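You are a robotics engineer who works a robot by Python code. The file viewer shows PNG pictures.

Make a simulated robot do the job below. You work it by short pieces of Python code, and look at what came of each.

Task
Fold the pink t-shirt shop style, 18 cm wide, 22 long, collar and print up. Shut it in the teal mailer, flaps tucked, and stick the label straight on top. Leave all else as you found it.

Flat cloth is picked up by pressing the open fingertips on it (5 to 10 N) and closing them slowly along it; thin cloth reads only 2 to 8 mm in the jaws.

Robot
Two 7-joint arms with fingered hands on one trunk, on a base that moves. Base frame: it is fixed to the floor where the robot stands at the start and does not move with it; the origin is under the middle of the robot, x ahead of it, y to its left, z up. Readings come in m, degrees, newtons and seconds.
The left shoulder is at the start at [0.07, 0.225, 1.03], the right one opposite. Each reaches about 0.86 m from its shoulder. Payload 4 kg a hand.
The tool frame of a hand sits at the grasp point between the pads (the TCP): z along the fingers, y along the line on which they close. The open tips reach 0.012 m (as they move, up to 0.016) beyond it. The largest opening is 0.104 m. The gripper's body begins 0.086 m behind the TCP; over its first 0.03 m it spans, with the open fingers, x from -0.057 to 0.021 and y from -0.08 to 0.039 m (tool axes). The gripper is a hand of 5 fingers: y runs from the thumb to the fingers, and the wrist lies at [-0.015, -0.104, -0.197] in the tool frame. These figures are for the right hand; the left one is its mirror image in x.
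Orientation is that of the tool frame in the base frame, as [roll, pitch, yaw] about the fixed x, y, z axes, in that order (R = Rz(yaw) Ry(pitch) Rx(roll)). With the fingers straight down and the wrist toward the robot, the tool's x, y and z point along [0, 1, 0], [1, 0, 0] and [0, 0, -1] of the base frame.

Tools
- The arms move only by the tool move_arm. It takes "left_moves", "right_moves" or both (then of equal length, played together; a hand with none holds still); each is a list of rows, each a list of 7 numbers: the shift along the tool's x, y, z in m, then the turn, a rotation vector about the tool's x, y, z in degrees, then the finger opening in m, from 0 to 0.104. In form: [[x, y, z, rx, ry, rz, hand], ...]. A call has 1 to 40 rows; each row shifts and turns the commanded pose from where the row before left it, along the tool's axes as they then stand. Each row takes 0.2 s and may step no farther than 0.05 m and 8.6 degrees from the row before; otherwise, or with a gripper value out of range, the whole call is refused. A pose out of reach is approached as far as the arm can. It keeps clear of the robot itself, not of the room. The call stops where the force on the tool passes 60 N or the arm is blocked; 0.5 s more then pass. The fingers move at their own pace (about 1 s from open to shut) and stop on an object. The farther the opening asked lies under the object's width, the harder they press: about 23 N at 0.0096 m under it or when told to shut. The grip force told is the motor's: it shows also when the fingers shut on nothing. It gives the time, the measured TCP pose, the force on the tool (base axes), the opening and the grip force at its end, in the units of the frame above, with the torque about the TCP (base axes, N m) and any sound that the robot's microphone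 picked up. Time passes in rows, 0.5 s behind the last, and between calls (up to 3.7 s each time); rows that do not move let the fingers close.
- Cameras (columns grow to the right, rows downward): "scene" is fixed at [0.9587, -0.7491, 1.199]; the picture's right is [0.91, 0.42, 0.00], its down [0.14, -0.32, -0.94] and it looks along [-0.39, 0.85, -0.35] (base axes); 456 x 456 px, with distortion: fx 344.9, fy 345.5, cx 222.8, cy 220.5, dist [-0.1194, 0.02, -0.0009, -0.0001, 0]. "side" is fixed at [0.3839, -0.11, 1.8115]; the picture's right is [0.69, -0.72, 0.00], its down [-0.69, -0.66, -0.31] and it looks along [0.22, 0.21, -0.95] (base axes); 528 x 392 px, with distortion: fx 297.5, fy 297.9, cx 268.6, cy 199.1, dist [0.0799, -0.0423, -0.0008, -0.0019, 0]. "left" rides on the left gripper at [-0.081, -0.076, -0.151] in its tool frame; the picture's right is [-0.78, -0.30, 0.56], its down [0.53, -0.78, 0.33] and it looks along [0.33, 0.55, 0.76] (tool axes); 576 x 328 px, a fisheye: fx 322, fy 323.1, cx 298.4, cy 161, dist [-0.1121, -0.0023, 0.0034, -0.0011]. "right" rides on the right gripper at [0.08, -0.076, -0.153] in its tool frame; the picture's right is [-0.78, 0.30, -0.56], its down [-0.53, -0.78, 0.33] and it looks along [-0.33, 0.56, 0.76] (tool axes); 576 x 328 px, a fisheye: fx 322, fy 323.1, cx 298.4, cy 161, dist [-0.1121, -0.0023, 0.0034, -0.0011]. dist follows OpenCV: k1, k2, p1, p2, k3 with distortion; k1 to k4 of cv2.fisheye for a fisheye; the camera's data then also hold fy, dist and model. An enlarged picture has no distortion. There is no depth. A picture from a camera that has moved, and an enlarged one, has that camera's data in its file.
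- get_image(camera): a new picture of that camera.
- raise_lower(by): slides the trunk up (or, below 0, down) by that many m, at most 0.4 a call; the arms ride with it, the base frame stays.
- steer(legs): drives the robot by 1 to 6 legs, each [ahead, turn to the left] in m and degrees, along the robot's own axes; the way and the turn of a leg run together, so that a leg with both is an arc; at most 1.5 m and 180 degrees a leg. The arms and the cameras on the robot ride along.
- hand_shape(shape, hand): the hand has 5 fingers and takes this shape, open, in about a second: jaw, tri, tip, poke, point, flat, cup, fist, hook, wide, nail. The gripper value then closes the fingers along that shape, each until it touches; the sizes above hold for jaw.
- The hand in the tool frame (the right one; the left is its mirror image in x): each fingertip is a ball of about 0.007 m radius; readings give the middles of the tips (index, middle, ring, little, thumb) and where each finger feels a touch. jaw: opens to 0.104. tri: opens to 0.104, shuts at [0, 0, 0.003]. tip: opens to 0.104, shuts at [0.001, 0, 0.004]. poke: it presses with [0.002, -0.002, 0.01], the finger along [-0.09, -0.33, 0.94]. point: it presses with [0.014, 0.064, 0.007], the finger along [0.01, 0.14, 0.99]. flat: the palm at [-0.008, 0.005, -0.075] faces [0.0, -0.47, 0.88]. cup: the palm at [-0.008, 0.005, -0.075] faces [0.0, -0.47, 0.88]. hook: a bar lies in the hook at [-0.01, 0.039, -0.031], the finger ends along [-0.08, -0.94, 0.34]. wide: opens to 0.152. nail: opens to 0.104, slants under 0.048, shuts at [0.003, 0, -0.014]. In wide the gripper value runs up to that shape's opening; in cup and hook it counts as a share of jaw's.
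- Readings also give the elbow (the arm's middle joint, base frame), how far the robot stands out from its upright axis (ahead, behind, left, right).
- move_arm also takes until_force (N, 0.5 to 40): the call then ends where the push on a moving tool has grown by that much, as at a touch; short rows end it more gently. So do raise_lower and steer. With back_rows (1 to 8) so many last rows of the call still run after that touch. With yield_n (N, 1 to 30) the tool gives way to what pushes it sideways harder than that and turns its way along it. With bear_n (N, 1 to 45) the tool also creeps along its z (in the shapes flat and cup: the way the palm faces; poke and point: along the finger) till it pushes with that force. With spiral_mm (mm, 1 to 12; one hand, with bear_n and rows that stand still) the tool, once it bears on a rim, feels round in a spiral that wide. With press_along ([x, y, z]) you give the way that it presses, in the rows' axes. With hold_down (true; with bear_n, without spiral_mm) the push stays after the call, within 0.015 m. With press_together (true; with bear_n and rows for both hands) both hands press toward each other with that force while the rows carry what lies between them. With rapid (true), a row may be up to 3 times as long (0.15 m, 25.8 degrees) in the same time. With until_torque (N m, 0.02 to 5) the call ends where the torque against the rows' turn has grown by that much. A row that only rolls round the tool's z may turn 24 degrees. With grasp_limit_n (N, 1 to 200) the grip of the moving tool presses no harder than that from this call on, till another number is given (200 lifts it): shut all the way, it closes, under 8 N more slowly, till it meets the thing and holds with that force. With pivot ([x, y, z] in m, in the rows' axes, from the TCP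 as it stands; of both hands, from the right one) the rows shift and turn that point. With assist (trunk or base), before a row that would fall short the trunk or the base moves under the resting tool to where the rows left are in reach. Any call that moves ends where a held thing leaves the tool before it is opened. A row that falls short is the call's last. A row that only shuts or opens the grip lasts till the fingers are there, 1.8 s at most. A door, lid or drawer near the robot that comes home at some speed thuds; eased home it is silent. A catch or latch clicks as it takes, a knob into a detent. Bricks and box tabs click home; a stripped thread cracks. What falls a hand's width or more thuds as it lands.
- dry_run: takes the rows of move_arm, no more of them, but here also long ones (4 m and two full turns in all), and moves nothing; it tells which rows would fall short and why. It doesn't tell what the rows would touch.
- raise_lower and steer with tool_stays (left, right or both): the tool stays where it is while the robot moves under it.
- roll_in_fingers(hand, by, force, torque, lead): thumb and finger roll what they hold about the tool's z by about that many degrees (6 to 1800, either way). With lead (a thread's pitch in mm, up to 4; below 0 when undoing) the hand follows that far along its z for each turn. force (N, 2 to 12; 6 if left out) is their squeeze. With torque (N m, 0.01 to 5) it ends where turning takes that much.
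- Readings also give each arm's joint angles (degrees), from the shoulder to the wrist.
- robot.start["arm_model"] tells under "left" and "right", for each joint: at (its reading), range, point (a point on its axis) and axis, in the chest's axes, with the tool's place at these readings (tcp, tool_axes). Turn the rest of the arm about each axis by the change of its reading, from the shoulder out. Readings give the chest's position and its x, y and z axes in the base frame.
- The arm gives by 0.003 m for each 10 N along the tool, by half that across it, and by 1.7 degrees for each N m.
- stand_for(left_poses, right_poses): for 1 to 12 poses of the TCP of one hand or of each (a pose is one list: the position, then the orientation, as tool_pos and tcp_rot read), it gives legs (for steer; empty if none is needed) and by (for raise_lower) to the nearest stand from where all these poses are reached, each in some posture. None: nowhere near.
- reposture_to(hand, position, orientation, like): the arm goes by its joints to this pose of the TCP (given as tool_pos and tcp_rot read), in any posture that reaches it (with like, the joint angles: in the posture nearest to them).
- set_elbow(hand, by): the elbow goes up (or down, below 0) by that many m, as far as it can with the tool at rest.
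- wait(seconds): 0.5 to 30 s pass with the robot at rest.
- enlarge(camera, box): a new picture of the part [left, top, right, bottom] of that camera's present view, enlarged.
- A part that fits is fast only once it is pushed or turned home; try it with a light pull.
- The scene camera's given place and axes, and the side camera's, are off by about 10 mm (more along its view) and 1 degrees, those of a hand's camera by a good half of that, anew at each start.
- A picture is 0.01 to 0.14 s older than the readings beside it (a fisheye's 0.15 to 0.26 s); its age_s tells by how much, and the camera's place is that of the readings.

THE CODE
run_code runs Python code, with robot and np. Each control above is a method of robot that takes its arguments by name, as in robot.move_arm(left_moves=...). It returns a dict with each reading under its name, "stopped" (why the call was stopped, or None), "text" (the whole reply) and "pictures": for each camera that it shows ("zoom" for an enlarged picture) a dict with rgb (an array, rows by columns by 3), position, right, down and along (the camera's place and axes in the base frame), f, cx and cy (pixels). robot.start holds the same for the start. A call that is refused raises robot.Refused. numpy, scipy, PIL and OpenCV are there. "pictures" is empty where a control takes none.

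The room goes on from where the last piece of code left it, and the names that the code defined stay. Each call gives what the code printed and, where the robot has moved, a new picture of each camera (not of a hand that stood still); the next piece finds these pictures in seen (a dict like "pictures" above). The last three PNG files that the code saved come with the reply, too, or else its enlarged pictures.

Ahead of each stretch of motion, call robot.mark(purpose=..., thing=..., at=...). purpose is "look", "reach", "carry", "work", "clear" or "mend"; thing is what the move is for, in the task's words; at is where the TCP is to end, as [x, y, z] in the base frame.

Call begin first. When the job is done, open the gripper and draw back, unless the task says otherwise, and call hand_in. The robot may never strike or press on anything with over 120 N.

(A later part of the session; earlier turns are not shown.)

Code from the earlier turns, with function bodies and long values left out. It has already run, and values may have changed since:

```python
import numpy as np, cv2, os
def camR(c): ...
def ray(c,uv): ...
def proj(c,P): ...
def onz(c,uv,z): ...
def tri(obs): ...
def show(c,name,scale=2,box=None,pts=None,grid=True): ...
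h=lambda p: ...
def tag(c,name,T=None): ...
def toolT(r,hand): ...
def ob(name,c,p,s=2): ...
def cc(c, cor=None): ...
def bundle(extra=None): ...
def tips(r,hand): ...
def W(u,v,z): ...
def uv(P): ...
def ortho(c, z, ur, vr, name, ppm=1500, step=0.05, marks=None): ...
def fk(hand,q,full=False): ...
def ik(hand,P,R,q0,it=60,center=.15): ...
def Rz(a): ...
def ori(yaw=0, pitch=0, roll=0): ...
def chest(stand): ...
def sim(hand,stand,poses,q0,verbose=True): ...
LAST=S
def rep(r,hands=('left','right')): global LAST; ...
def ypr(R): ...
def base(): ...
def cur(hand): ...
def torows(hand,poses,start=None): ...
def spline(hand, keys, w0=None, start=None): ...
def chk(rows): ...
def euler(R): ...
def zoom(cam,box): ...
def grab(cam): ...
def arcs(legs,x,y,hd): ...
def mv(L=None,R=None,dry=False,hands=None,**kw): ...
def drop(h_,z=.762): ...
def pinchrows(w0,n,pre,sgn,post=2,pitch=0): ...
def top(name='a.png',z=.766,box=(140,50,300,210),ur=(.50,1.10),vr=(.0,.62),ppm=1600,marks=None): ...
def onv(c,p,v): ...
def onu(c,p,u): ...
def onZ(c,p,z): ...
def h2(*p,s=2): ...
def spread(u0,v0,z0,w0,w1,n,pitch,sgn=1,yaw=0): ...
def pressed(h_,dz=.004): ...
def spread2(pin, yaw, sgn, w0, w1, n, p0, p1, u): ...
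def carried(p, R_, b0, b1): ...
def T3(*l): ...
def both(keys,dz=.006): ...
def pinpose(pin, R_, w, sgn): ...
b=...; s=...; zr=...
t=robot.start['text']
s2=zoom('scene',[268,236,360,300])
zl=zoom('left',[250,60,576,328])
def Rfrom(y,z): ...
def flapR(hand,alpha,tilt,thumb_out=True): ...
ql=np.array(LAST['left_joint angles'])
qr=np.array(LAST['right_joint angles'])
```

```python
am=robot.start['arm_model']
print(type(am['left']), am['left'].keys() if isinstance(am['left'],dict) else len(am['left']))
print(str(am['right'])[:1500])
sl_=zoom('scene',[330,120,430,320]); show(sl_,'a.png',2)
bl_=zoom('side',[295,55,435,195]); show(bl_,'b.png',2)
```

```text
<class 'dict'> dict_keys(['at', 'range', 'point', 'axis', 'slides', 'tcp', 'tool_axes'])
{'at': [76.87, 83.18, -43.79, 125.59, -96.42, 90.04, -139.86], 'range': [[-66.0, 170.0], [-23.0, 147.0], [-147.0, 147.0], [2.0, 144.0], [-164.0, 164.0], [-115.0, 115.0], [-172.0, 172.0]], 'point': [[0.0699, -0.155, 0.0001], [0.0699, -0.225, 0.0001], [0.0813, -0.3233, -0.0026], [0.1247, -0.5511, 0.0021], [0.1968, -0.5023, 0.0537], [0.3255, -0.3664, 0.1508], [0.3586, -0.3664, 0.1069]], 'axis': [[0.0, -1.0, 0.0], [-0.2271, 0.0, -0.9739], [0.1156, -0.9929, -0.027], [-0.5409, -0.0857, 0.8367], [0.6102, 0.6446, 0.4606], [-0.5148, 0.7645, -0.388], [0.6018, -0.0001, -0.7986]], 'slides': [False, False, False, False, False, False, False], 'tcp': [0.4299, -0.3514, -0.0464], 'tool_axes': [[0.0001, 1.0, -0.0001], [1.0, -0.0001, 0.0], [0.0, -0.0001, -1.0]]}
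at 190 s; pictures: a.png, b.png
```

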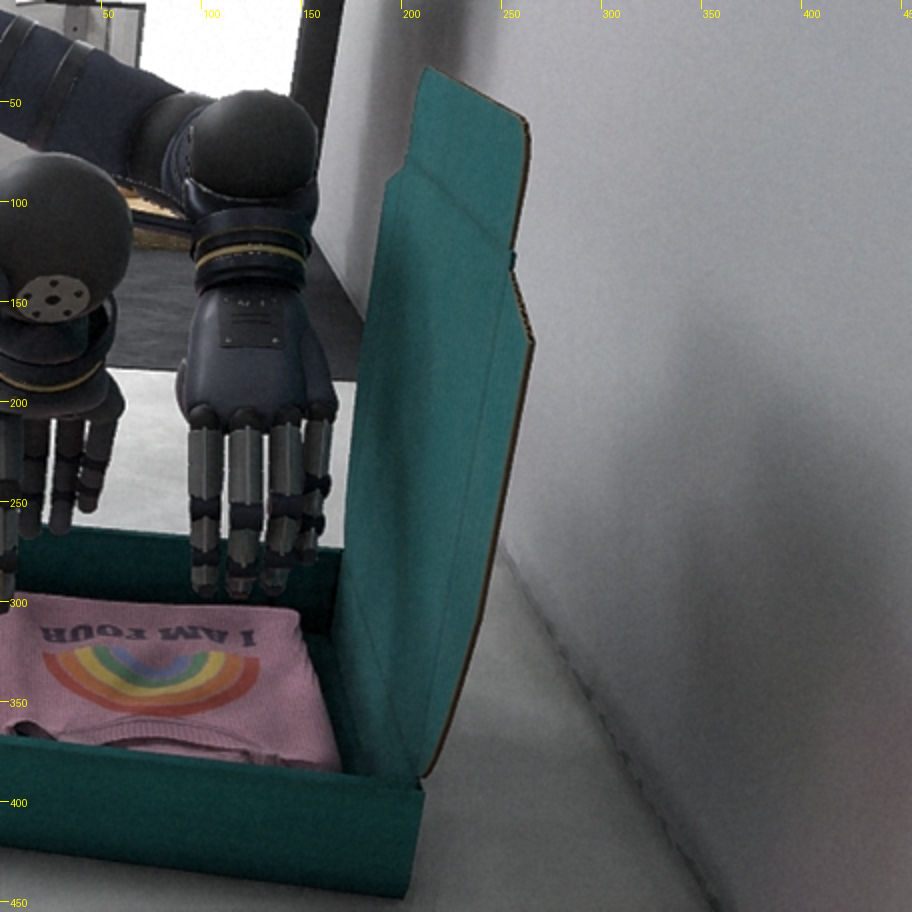

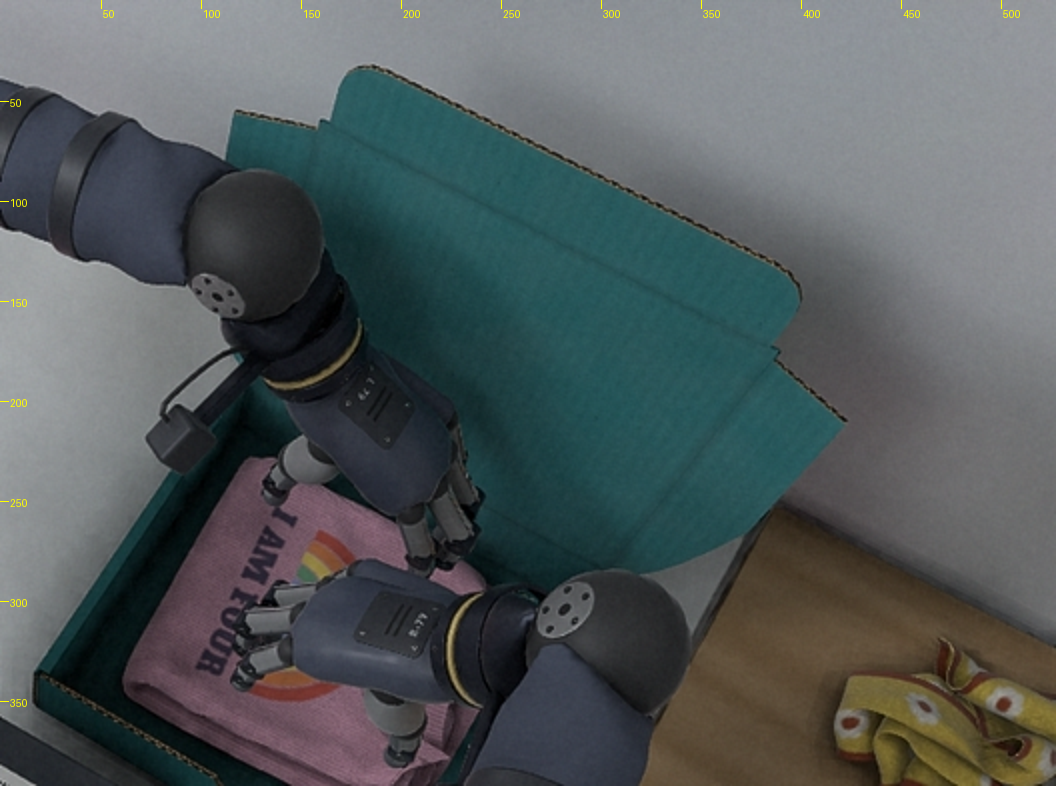

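```python
LP={'RF':((533,341),(846,420)),'RC':((514,255),(778,350)),'LF':((386,183),(236,112)),'LC':((406,155),(321,121))}
for k,(a,c) in LP.items(): print(k,T3((sl_,a,2),(bl_,c,2)))
robot.mark(purpose='work',thing='pink t-shirt',at=[float(x) for x in W(.757,-.127,.80)])
Rr=ori(0,-3,0); pinR=(.779,-.127,.786)
pr=pinpose(pinR,Rr,.030,-1)
R=spline('right',[(7,(.753,-.145,.87),ori(45,0,0),.05),(14,pr[0]+[0,0,.04],Rr,.030),(18,pr[0],Rr,.030)],w0=.085)
for i in range(1,8): R.append(pinpose(pinR,Rr,.030*(1-i/7),-1))
R+=[R[-1]]*2; e=R[-1][0]
R+=spline('right',[(3,e+[-.002,0,.014],Rr,0),(7,e+[-.014,0,.016],Rr,0)],w0=0,start=(e,Rr))
RL0=flapR('left',20,8); print(ypr(RL0))
L=spline('left',[(6,(.855,-.05,.925),ori(-95,0,25),.075),(16,(.885,.035,.985),RL0,.066)],w0=.085)
L+=[L[-1]]*(len(R)-len(L))
r=mv(L,R,dry=True)
if 'every row' in r['text']:
    mv(L,R,grasp_limit_n=15)
    b=zoom('side',[260,100,380,220]); ortho(b,.783,(.68,.96),(-.28,0.02),'a.png',ppm=3300,step=.02)
    s=zoom('scene',[262,236,360,300]); show(s,'b.png',2)
    zr=zoom('right',[140,100,420,328]); show(zr,'c.png',2)
```

```text
RF (array([ 0.953 , -0.3117,  1.045 ]), array([0.0002, 0.0002]))
RC (array([ 0.9534, -0.2634,  1.0682]), array([0.0003, 0.0003]))
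LF (array([0.9541, 0.0432, 1.0455]), array([0.0004, 0.0004]))
LC (array([ 0.9541, -0.0045,  1.0693]), array([0.0001, 0.0001]))
[-110.   -0.   82.]
[(34, np.float64(0.016), np.float64(7.0)), (34, np.float64(0.011), np.float64(8.5))]
every row is in reach
left fingertips at the last pose, as now bent (base frame): [[0.856, 0.165, 0.978], [0.858, 0.164, 0.995], [0.857, 0.163, 1.012], [0.844, 0.165, 1.029], [0.87, 0.263, 0.984]]
right fingertips at the last pose, as now bent (base frame): [[0.814, 0.045, 0.797], [0.818, 0.029, 0.798], [0.822, 0.012, 0.801], [0.823, -0.002, 0.817], [0.719, 0.019, 0.804]]
[(34, np.float64(0.016), np.float64(7.0)), (34, np.float64(0.011), np.float64(8.5))]
t=196.8 stopped: None
l uvz [0.8847 0.0344 0.9847] ypr [-110.1   -0.    82.2] F [-0.1  4.1  2.5] w 0.0669 gf 0.1 q [ 46  71 -71 140 -22 -50   5]
r uvz [ 0.7583 -0.1268  0.8052] ypr [-0.2 -2.8  0.1] F [ 1.   0.3 -1.1] w 0.0 gf 15.2 q [ 65  26 -83 101  46 -62  40]
  | left joints allow a turn about the tool's z of: [180.0, -230.0]
  | right joints allow a turn about the tool's z of: [100.0, -180.0]
at 197 s; pictures: scene, right, left, side, a.png, b.png, c.png
```

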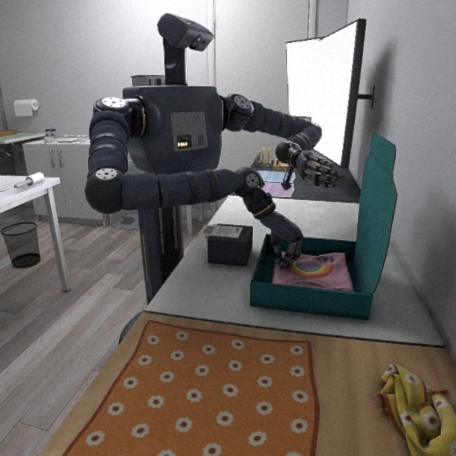

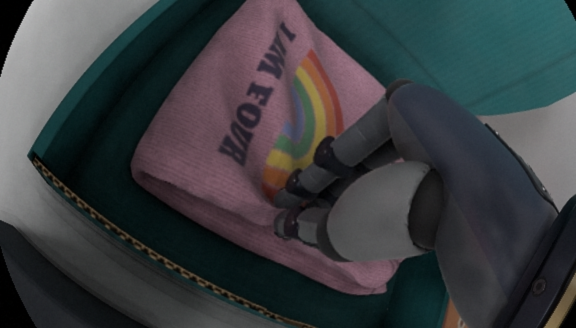

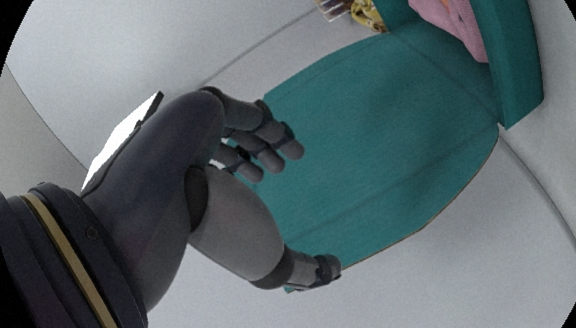

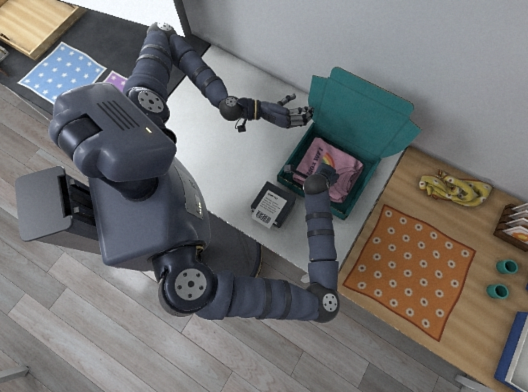

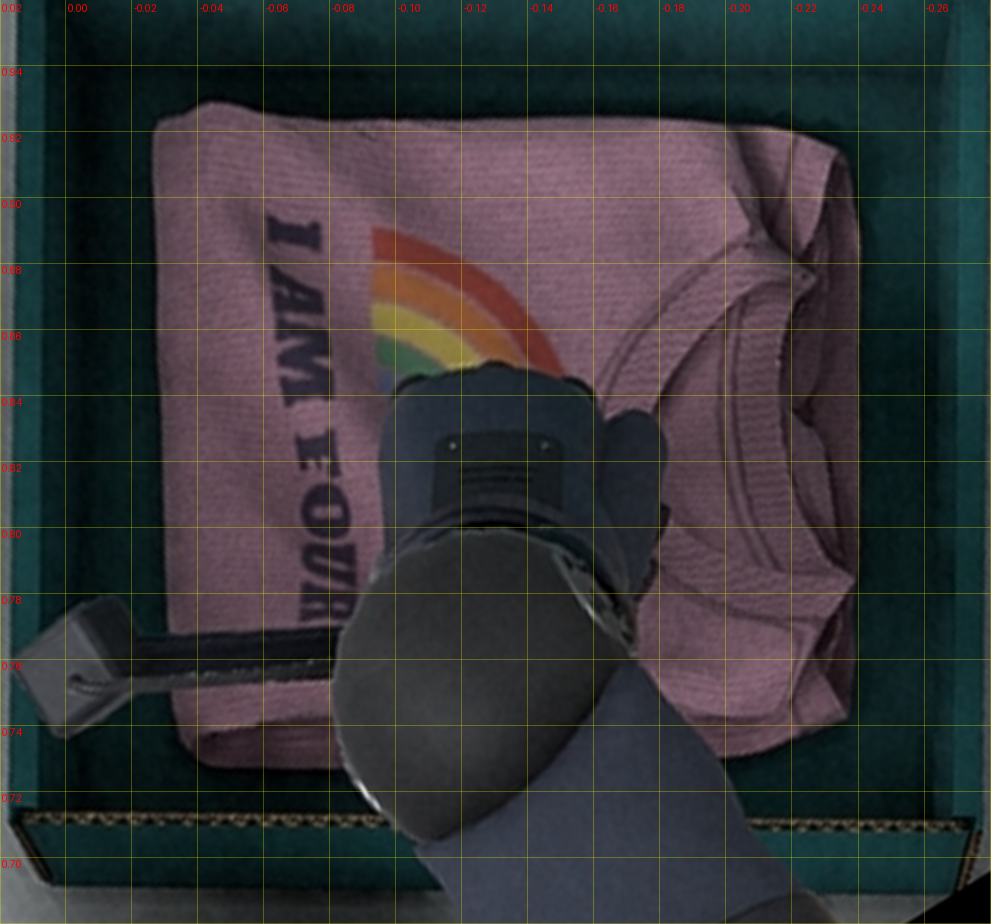

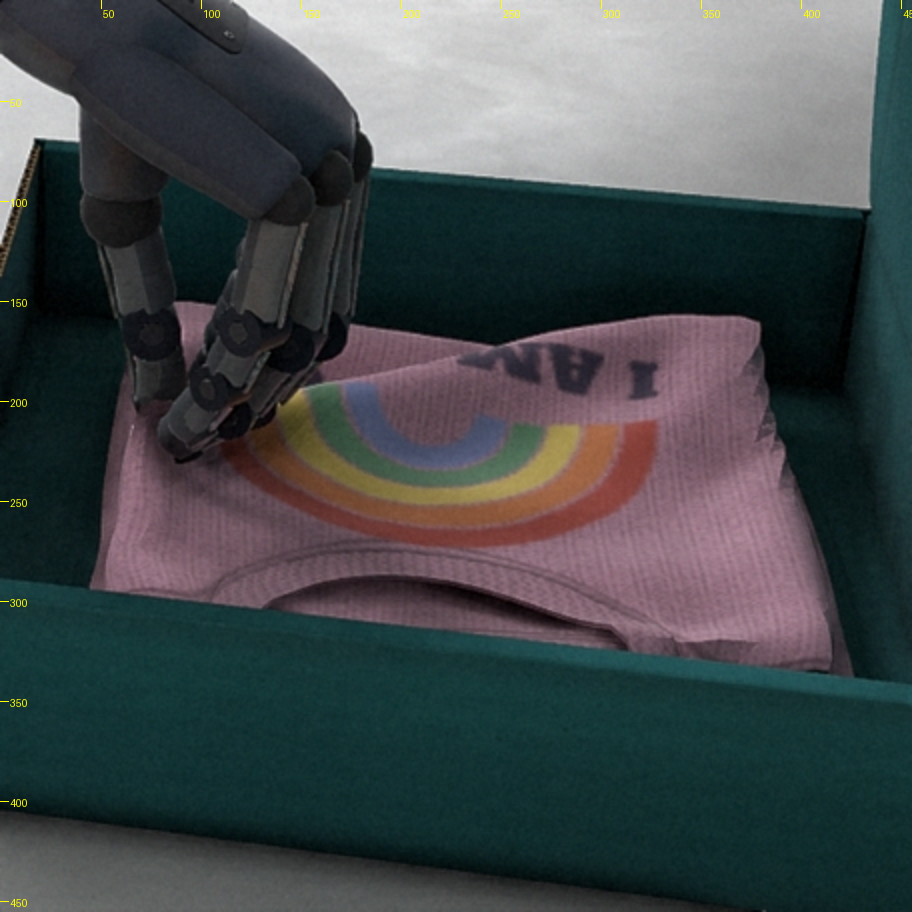

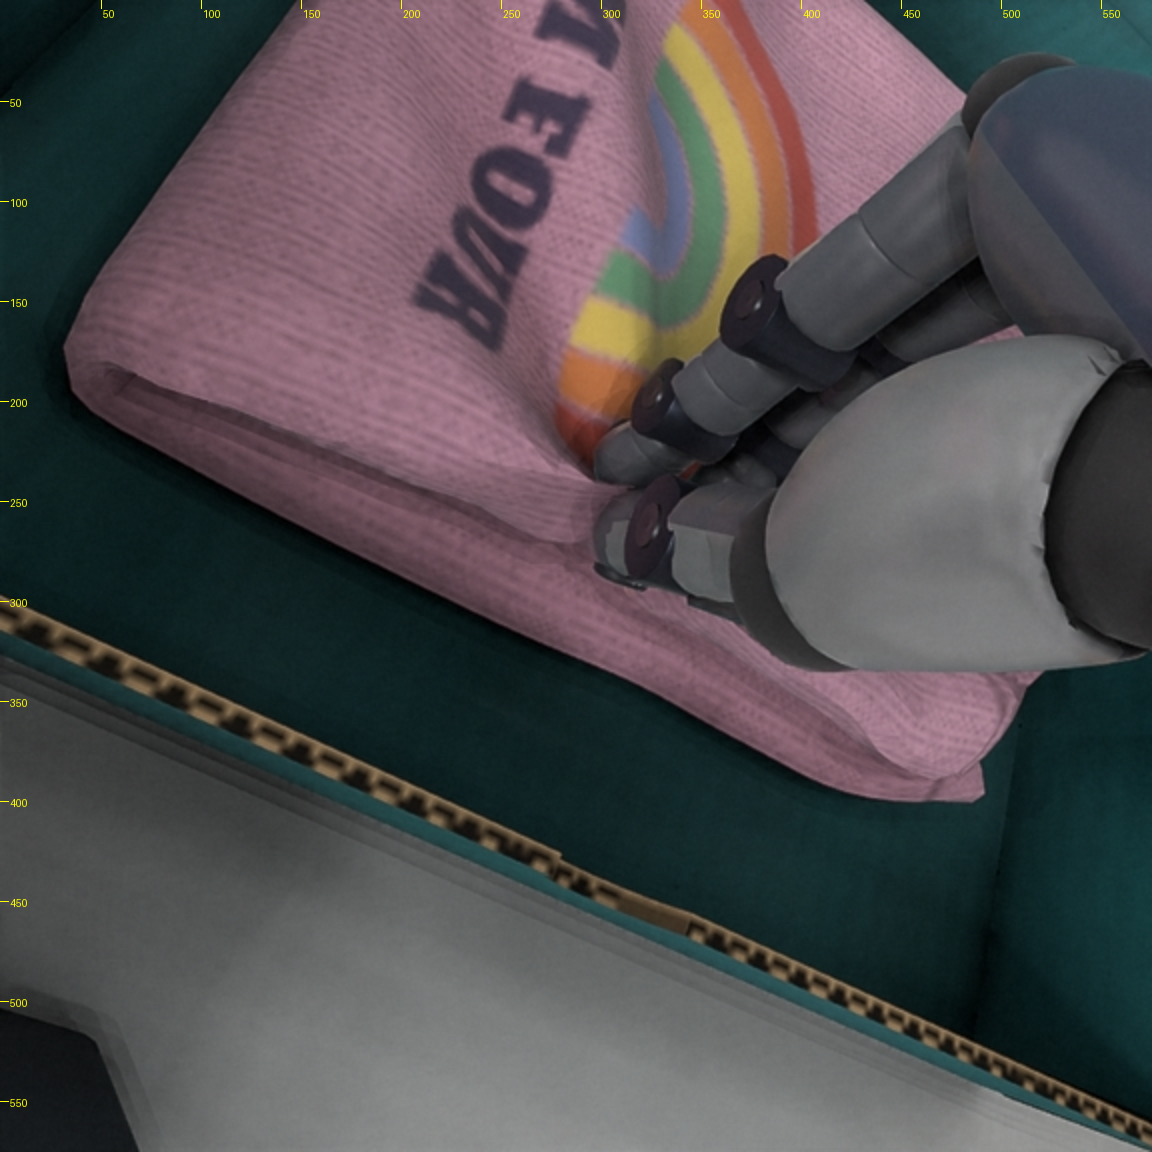

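```python
U0=.9525; VC={'left':-.0045,'right':-.2634}
def two(hand,pt,pf,z,tilt=8):
    # thumb and finger tip middles given as (forward, outward) from the lid's side crease
    s_=1 if hand=='left' else -1
    T=np.array([U0+pt[0],VC[hand]+s_*pt[1],z]); F=np.array([U0+pf[0],VC[hand]+s_*pf[1],z])
    al=np.degrees(np.arctan2(pt[0]-pf[0],pt[1]-pf[1])); R_=flapR(hand,al,tilt)
    D=np.linalg.norm(T-F)
    return ((T+F)/2-uv(R_[:,2])*.003,R_,D-.014)
def flap_pt(th,r=.036):
    t=np.radians(th); return (-r*np.sin(t)+.010*np.cos(t), r*np.cos(t)+.010*np.sin(t))
KEY=[((-.03,.075),(-.058,.0)),((.020,.068),(-.009,-.006)),((.016,.052),(-.009,-.006)),((.0,.042),(-.009,-.012)),(flap_pt(55),(-.009,-.025)),(flap_pt(90),(-.016,-.05)),(flap_pt(130),(-.022,-.072))]
qr=np.array(LAST['right_joint angles']); ql=np.array(LAST['left_joint angles'])
for st in [(.352,.193,-5,1.14)]:
    for h_,q in (('right',np.array([57,35,-15,48,106,-91,-152.])),('left',ql)):
        P=[two(h_,a,c,.985,12) for a,c in KEY]; print([ (round(p[2],3),ypr(p[1])[0].round()) for p in P])
        sim(h_,st,[(p[0],p[1]) for p in P],q)
```

```text
[(np.float64(0.066), np.float64(110.0)), (np.float64(0.065), np.float64(111.0)), (np.float64(0.049), np.float64(113.0)), (np.float64(0.041), np.float64(99.0)), (np.float64(0.042), np.float64(75.0)), (np.float64(0.049), np.float64(72.0)), (np.float64(0.044), np.float64(78.0))]
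r [ 0.91 -0.3   0.99] [  34   45   14   62  109  -96 -155] err 0.000 0.0 elb [ 0.53 -0.28  0.96]
r [ 0.96 -0.3   0.99] [  47   42    6   48  105  -97 -160] err 0.000 0.0 elb [ 0.57 -0.28  0.99]
r [ 0.95 -0.29  0.99] [  47   42    4   48  106  -98 -161] err 0.000 0.0 elb [ 0.58 -0.27  0.99]
r [ 0.95 -0.28  0.99] [  30   39   16   73  100  -83 -147] err 0.000 0.0 elb [ 0.53 -0.26  0.93]
r [ 0.93 -0.26  0.99] [  12   39   15  102   82  -50 -119] err 0.000 0.0 elb [ 0.45 -0.26  0.9 ]
r [ 0.92 -0.24  0.99] [   7   44   11  109   75  -41 -107] err 0.000 0.0 elb [ 0.43 -0.27  0.91]
r [ 0.92 -0.22  0.99] [   7   46    9  108   85  -42 -114] err 0.000 0.0 elb [ 0.43 -0.28  0.92]
[(np.float64(0.066), np.float64(-110.0)), (np.float64(0.065), np.float64(-111.0)), (np.float64(0.049), np.float64(-113.0)), (np.float64(0.041), np.float64(-99.0)), (np.float64(0.042), np.float64(-75.0)), (np.float64(0.049), np.float64(-72.0)), (np.float64(0.044), np.float64(-78.0))]
l [0.91 0.03 0.99] [ 63  24 -78 110   9 -34 -24] err 0.000 0.0 elb [0.73 0.5  1.  ]
l [0.96 0.03 0.99] [ 66  22 -77  99  17 -25 -31] err 0.000 0.0 elb [0.74 0.49 1.02]
l [0.95 0.02 0.99] [ 65  22 -77  98  22 -23 -36] err 0.000 0.0 elb [0.74 0.49 1.01]
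l [0.95 0.01 0.99] [ 55  12 -68 101   3 -44 -31] err 0.000 0.0 elb [0.72 0.44 0.96]
l [ 0.93 -0.    0.99] [ 54  -4 -72  93 -20 -72 -16] err 0.000 0.0 elb [0.71 0.34 0.95]
l [ 0.92 -0.03  0.99] [ 57  -9 -76  88 -21 -77 -11] err 0.000 0.0 elb [0.71 0.32 0.97]
l [ 0.92 -0.05  0.99] [ 60  -8 -78  87 -16 -71 -10] err 0.000 0.0 elb [0.72 0.32 0.98]
at 197 s; pictures: none, as the robot has not moved
```

```python
robot.mark(purpose='clear',thing='pink t-shirt',at=[float(x) for x in W(.75,-.127,.85)])
p,Rr=cur('right')
R=spline('right',[(3,(.759,-.127,.793),Rr,0),(6,(.749,-.127,.795),Rr,.026),(9,(.748,-.13,.84),ori(3,-3,0),.035),(16,(.78,-.20,.92),ori(50,0,-25),.055),(25,(.85,-.29,.98),ori(95,0,-72),.066)],w0=0)
r=mv(None,R,dry=True)
if 'every row' in r['text']:
    mv(None,R)
    b=zoom('side',[260,100,380,220]); ortho(b,.78,(.68,.96),(-.28,0.02),'a.png',ppm=3300,step=.02)
    s=zoom('scene',[262,236,360,300]); ortho(s,.783,(.70,.96),(-.26,0),'b.png',ppm=3500,step=.02)
```

```text
[(25, np.float64(0.018), np.float64(9.7))]
every row is in reach
right fingertips at the last pose, as now bent (base frame): [[0.892, -0.105, 0.971], [0.898, -0.105, 0.989], [0.901, -0.108, 1.006], [0.892, -0.108, 1.023], [0.897, -0.117, 0.977]]
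[(25, np.float64(0.018), np.float64(9.7))]
Traceback (most recent call last):
  File "code97", line 6, in <module>
    mv(None,R)
    ~~^^^^^^^^
  File "code15", line 9, in mv
    return rep(robot.move_arm(**a,**kw),hands or [k[:-6] for k in a])
               ~~~~~~~~~~~~~~^^^^^^^^^^
Refused: row 13 steps farther than a row can; nothing moved
at 197 s; pictures: scene, side
```

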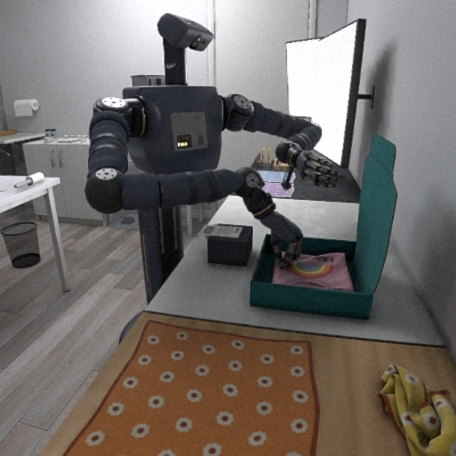

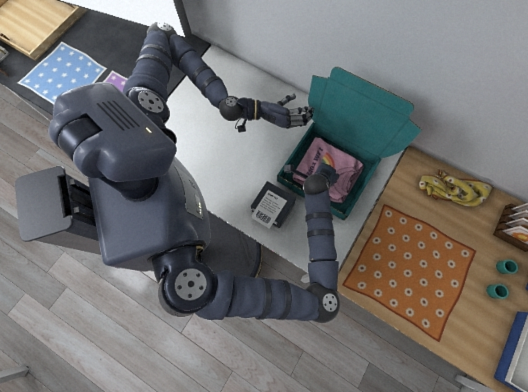

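```python
R=spline('right',[(3,(.759,-.127,.793),Rr,0),(6,(.749,-.127,.795),Rr,.026),(9,(.748,-.13,.84),ori(3,-3,0),.035),(18,(.78,-.20,.92),ori(50,0,-27),.055),(28,(.85,-.29,.98),ori(95,0,-72),.066)],w0=0)
r=mv(None,R,dry=True)
if 'every row' in r['text']:
    mv(None,R)
    b=zoom('side',[260,100,380,220]); ortho(b,.78,(.68,.96),(-.28,0.02),'a.png',ppm=3300,step=.02)
    s=zoom('scene',[262,236,360,300]); ortho(s,.783,(.70,.96),(-.26,0),'b.png',ppm=3500,step=.02)
```

```text
[(28, np.float64(0.019), np.float64(7.6))]
every row is in reach
right fingertips at the last pose, as now bent (base frame): [[0.892, -0.105, 0.972], [0.898, -0.105, 0.989], [0.901, -0.108, 1.006], [0.892, -0.108, 1.023], [0.897, -0.116, 0.978]]
[(28, np.float64(0.019), np.float64(7.6))]
t=203.0 stopped: None
r uvz [ 0.8501 -0.2891  0.9797] ypr [ 95.3  -0.1 -71.9] F [ 2.8 -2.1 -4.6] w 0.0646 gf 0.0 q [  64   28  -52   61  127  -64 -151]
  | right joints allow a turn about the tool's z of: [160.0, -250.0]
at 203 s; pictures: scene, right, side, a.png, b.png
```

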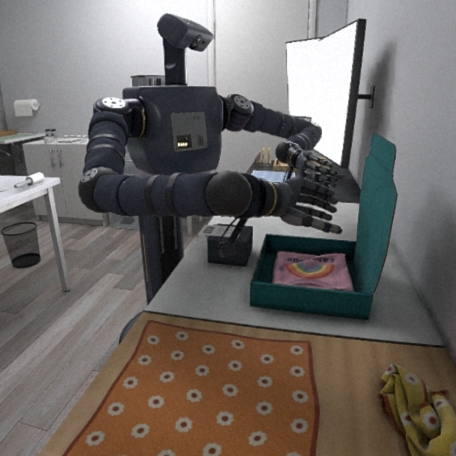

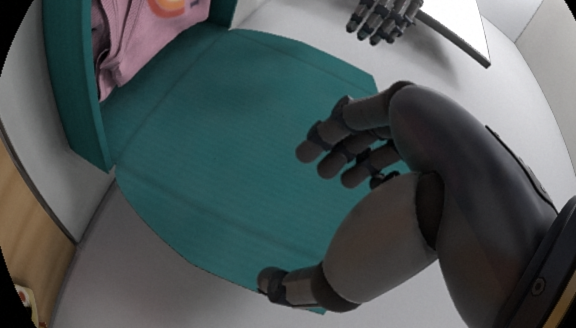

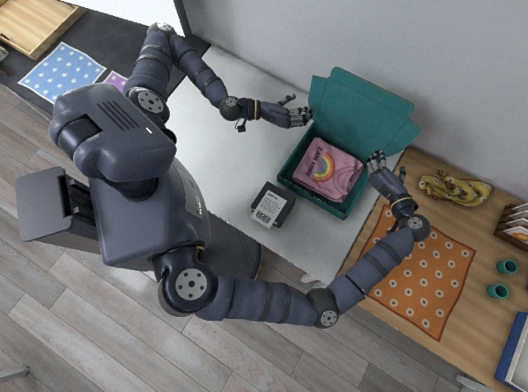

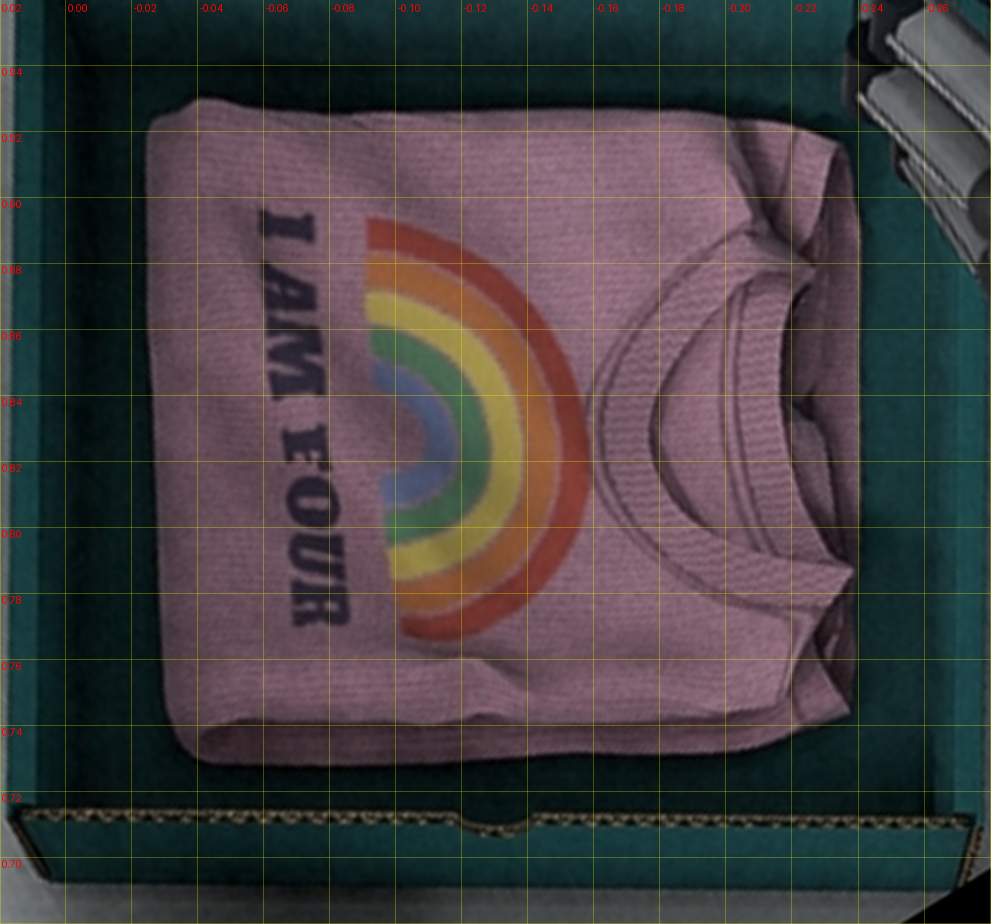

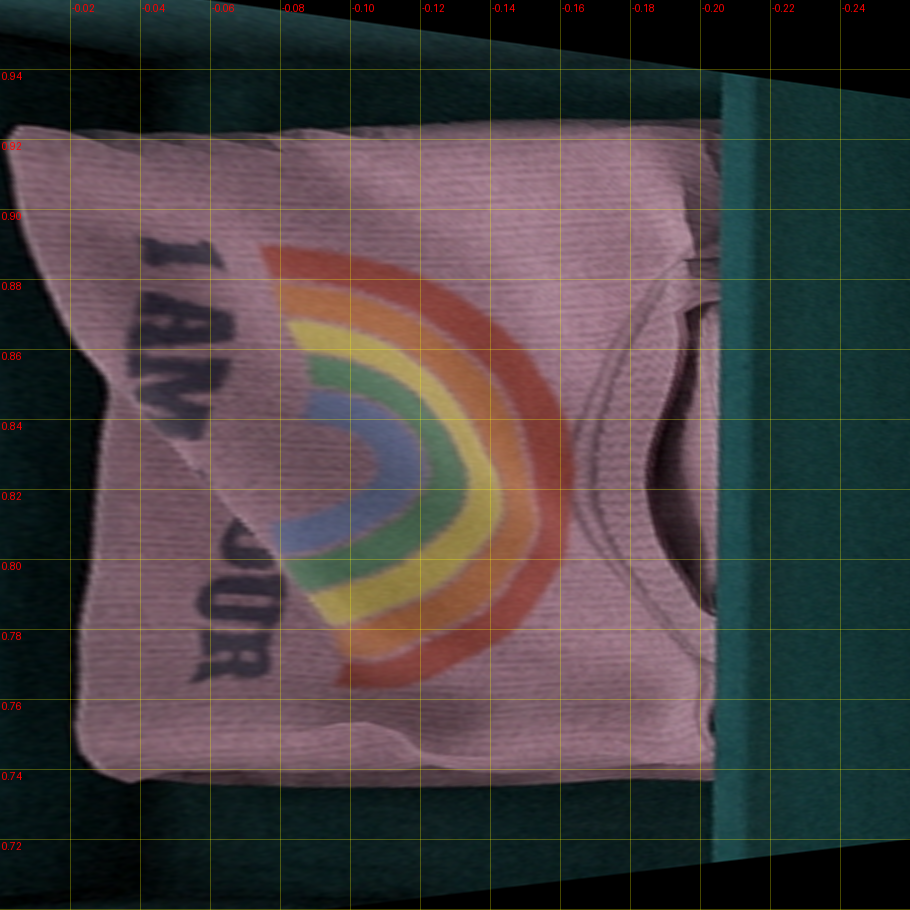

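```python
robot.mark(purpose='reach',thing='teal mailer side flaps',at=[float(x) for x in W(.85,-.29,.98)])
rep(robot.steer(legs=[[0,32]],tool_stays='both')); print(base())
```

```text
t=208.2 stopped: None
l uvz [0.8831 0.0284 0.9844] ypr [-110.5   -0.1   81.8] F [-0.5  5.9  2.7] w 0.0669 gf 0.1 q [ 64  28 -83 116  -6 -37 -12]
r uvz [ 0.8452 -0.2954  0.9799] ypr [ 94.3   0.1 -72. ] F [ 2.4 -0.8 -3. ] w 0.0646 gf 0.0 q [   7   85  -17   92  164  -47 -169]
(np.float64(0.34595387891144785), np.float64(0.18968609244254916), np.float64(-7.999999999999999), 1.1402)
at 208 s; pictures: scene, right, left, side
```

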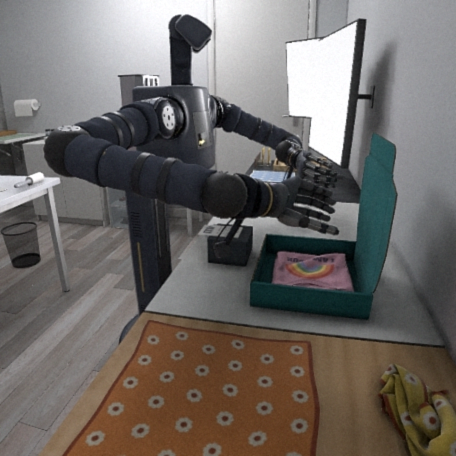

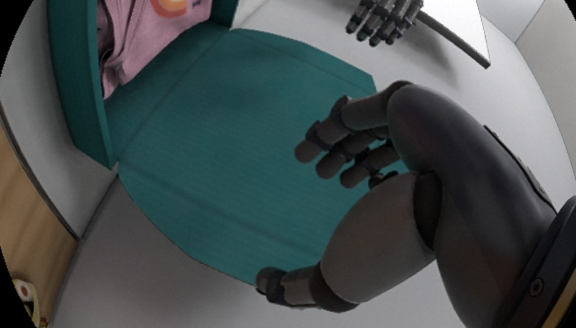

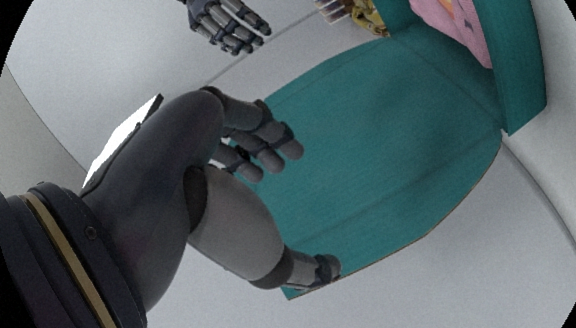

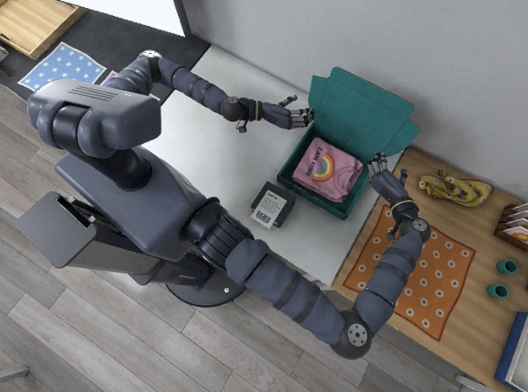

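```python
tp=np.vstack([tips(LAST,'left'),tips(LAST,'right')])
bl_=zoom('side',[275,60,425,200]); show(bl_,'a.png',2,pts=proj(cc(bl_),tp))
sl_=zoom('scene',[290,130,410,260]); show(sl_,'b.png',2,pts=proj(cc(sl_),tp))
def path2(hand,keys,z=.985,tilt=12):
    return spline(hand,[(n,*two(hand,a,c,z,tilt)) for n,a,c in keys])
K1=[(5,(-.025,.075),(-.053,.0)),(9,(.020,.068),(-.011,-.006)),(11,(.016,.052),(-.009,-.006)),(14,(.0,.042),(-.009,-.012)),(19,flap_pt(55),(-.009,-.025)),(23,flap_pt(90),(-.016,-.05)),(28,flap_pt(130),(-.022,-.072))]
L=path2('left',K1); R=path2('right',K1)
r=mv(L,R,dry=True)
```

```text
[(28, np.float64(0.015), np.float64(6.1)), (28, np.float64(0.014), np.float64(6.1))]
every row is in reach
left fingertips at the last pose, as now bent (base frame): [[0.931, 0.104, 0.978], [0.934, 0.106, 0.995], [0.935, 0.105, 1.011], [0.926, 0.099, 1.03], [0.898, 0.179, 0.984]]
right fingertips at the last pose, as now bent (base frame): [[0.949, 0.013, 0.979], [0.953, 0.013, 0.995], [0.953, 0.014, 1.013], [0.944, 0.014, 1.029], [0.949, -0.068, 0.985]]
at 208 s; pictures: scene, side, a.png, b.png
```

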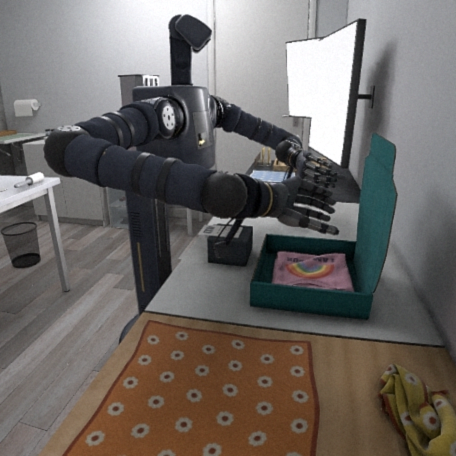

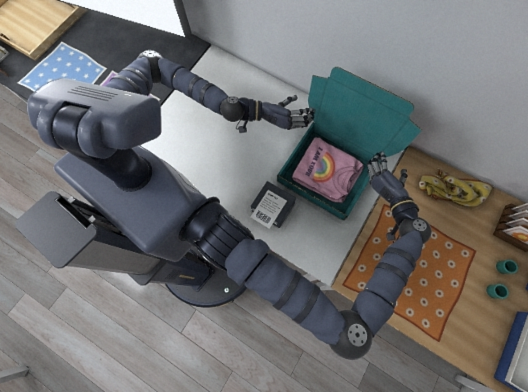

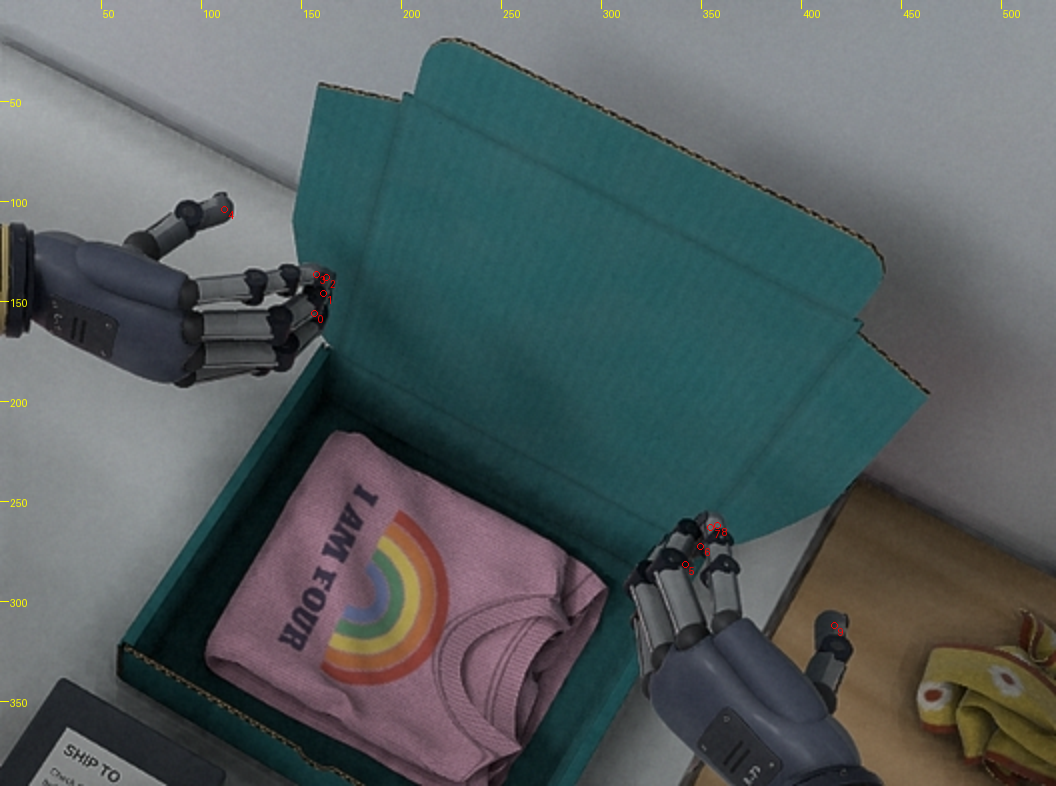

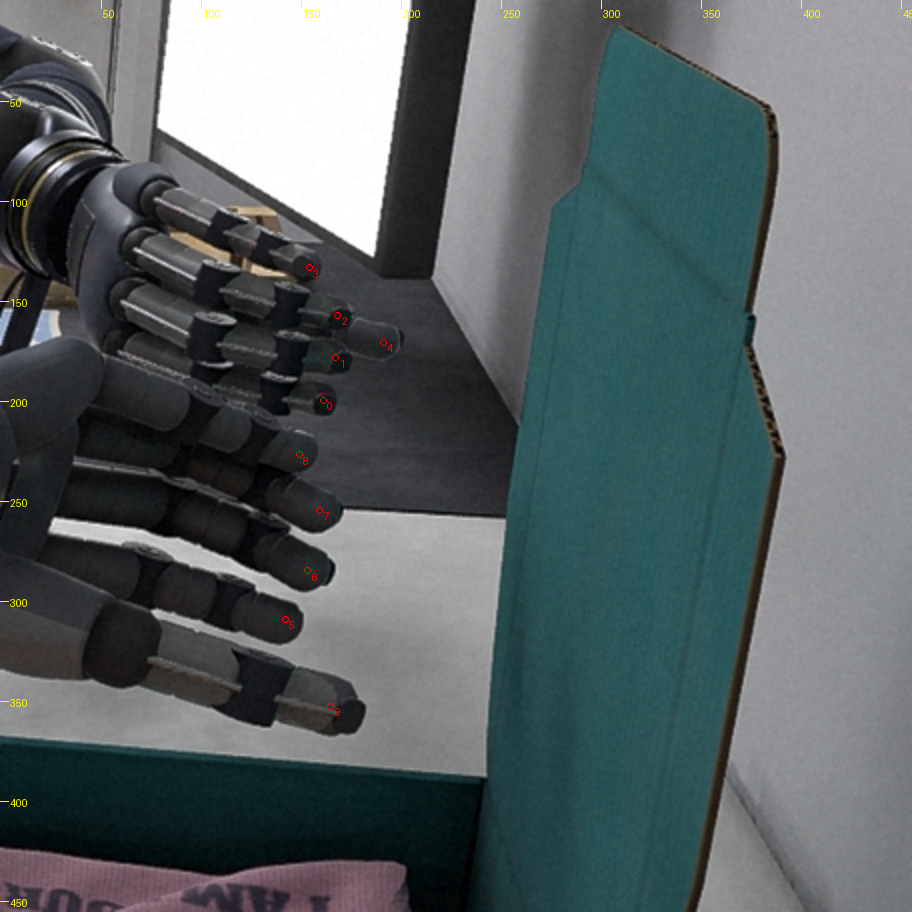

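```python
robot.mark(purpose='reach',thing='teal mailer side flaps',at=[float(x) for x in W(.953,-.29,.985)])
K1=[(5,(-.025,.077),(-.053,.0)),(9,(.019,.070),(-.012,-.006)),(11,(.019,.060),(-.010,-.006))]
L=path2('left',K1); R=path2('right',K1)
mv(L,R)
bl_=zoom('side',[285,55,435,195]); show(bl_,'a.png',2)
sl_=zoom('scene',[320,130,430,260]); show(sl_,'b.png',2)
```

```text
[(11, np.float64(0.014), np.float64(1.2)), (11, np.float64(0.015), np.float64(4.8))]
t=211.6 stopped: None
l uvz [0.9546 0.0244 0.9853] ypr [-113.9   -0.    77.8] F [-1.7  4.7  1.9] w 0.0576 gf 0.1 q [ 73  28 -87 101   8 -21 -14]
r uvz [ 0.9543 -0.2917  0.9859] ypr [113.8   0.2 -78.2] F [ 2.3 -0.6 -2.8] w 0.0573 gf 0.0 q [  56   46  -23   40  125  -92 -167]
  | left joints allow a turn about the tool's z of: [80.0, -60.0]
  | right joints allow a turn about the tool's z of: [170.0, -10.0]
at 212 s; pictures: scene, right, left, side, a.png, b.png
```

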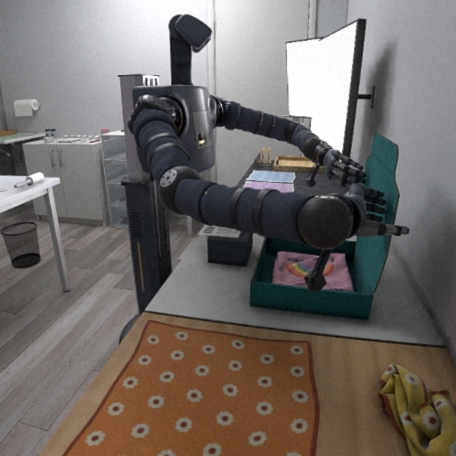

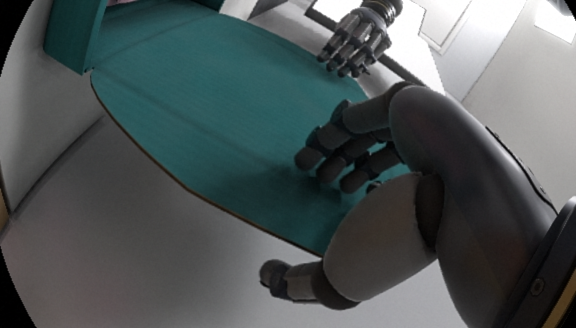

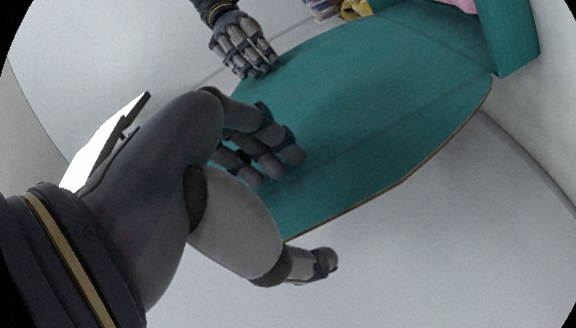

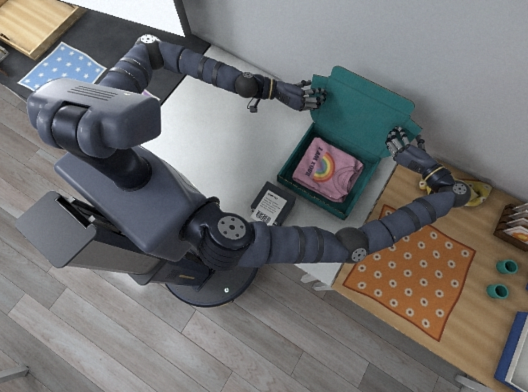

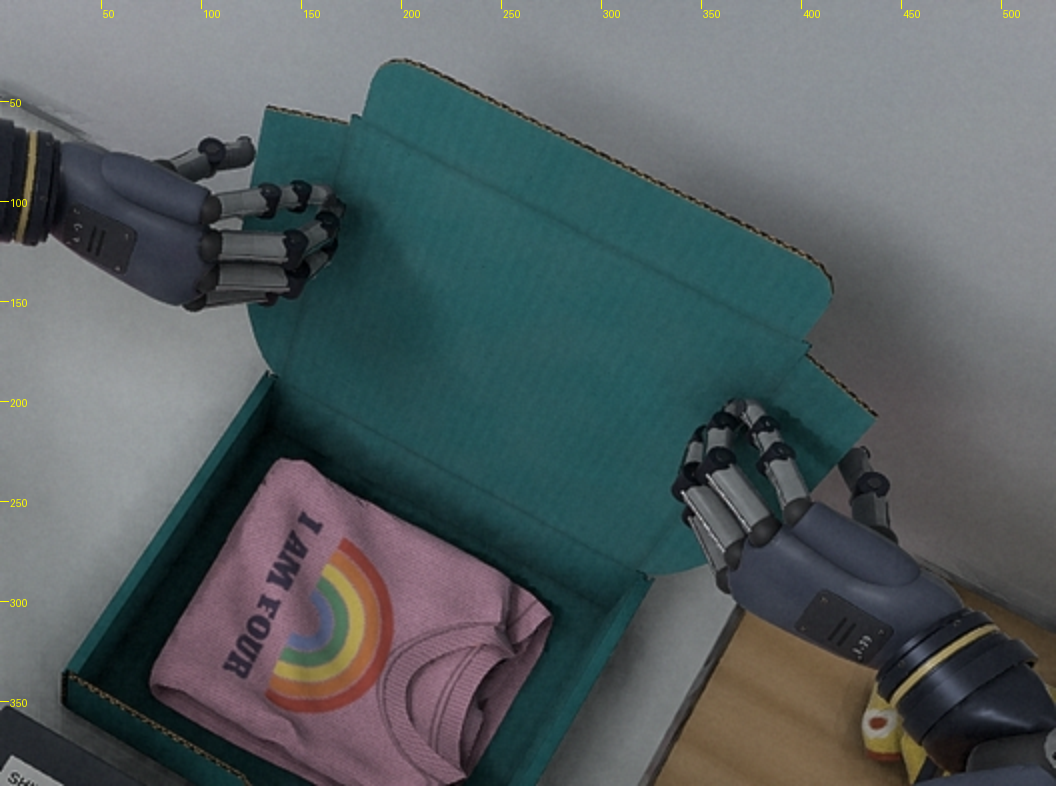

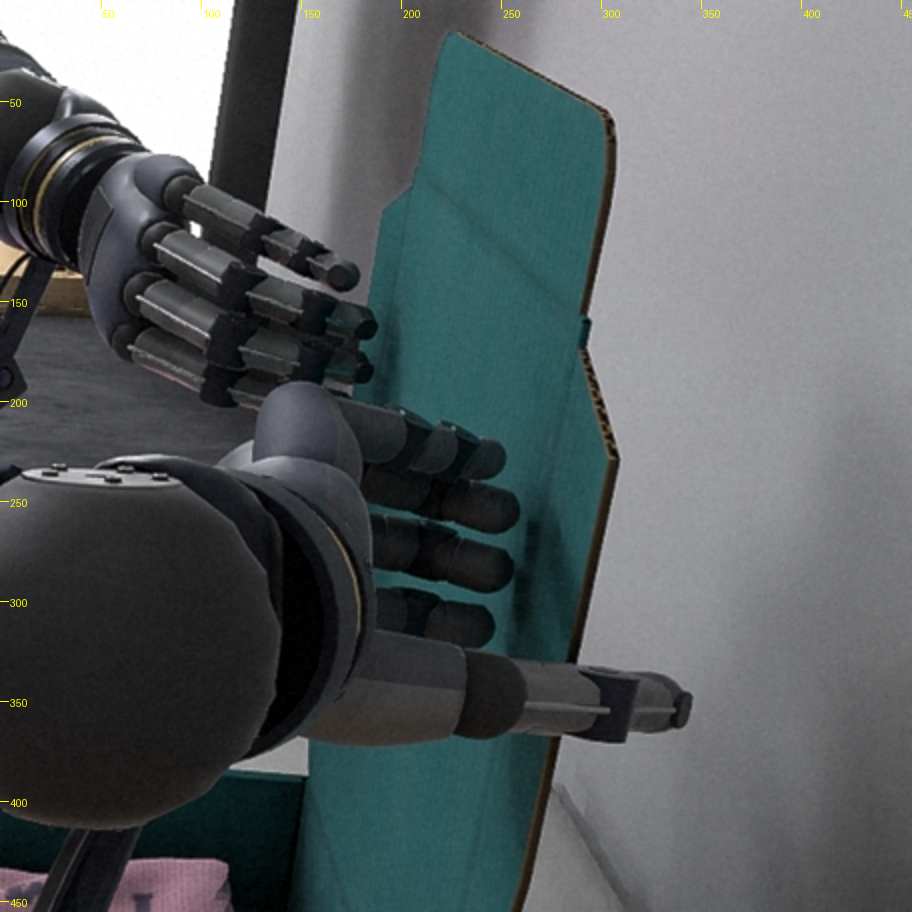

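```python
robot.mark(purpose='work',thing='teal mailer side flaps',at=[float(x) for x in W(.93,-.265,.985)])
K2=[(3,(.019,.046),(-.009,-.007)),(7,(.003,.039),(-.009,-.013)),(12,flap_pt(55),(-.009,-.027))]
L=path2('left',K2); R=path2('right',K2)
mv(L,R)
bl_=zoom('side',[285,55,435,195]); show(bl_,'a.png',2)
sl_=zoom('scene',[320,130,430,260]); show(sl_,'b.png',2)
```

```text
[(12, np.float64(0.004), np.float64(6.4)), (12, np.float64(0.004), np.float64(6.4))]
t=214.4 stopped: None
l uvz [ 0.9339 -0.0028  0.9852] ypr [-75.4  -0.1  78.2] F [-0.9  7.9  3.2] w 0.0454 gf 0.1 q [ 63   2 -80  96 -14 -76  -6]
r uvz [ 0.9337 -0.2655  0.9862] ypr [ 75.1  -0.3 -78.2] F [ 1.6 -6.1 -2.2] w 0.0442 gf 0.0 q [  22   67  -22   99  113  -20 -127]
  | left_touch: [-, [0.0166, 0.0258, 0.0115], [0.0314, 0.0287, 0.008], -, [0.0002, -0.031, -0.0077]]
  | right_touch: [-, [-0.0149, 0.0268, 0.0122], -, -, [0.0015, -0.0295, -0.0133]]
  | left joints allow a turn about the tool's z of: [100.0, -80.0]
  | right joints allow a turn about the tool's z of: [120.0, -220.0]
at 215 s; pictures: scene, right, left, side, a.png, b.png
```

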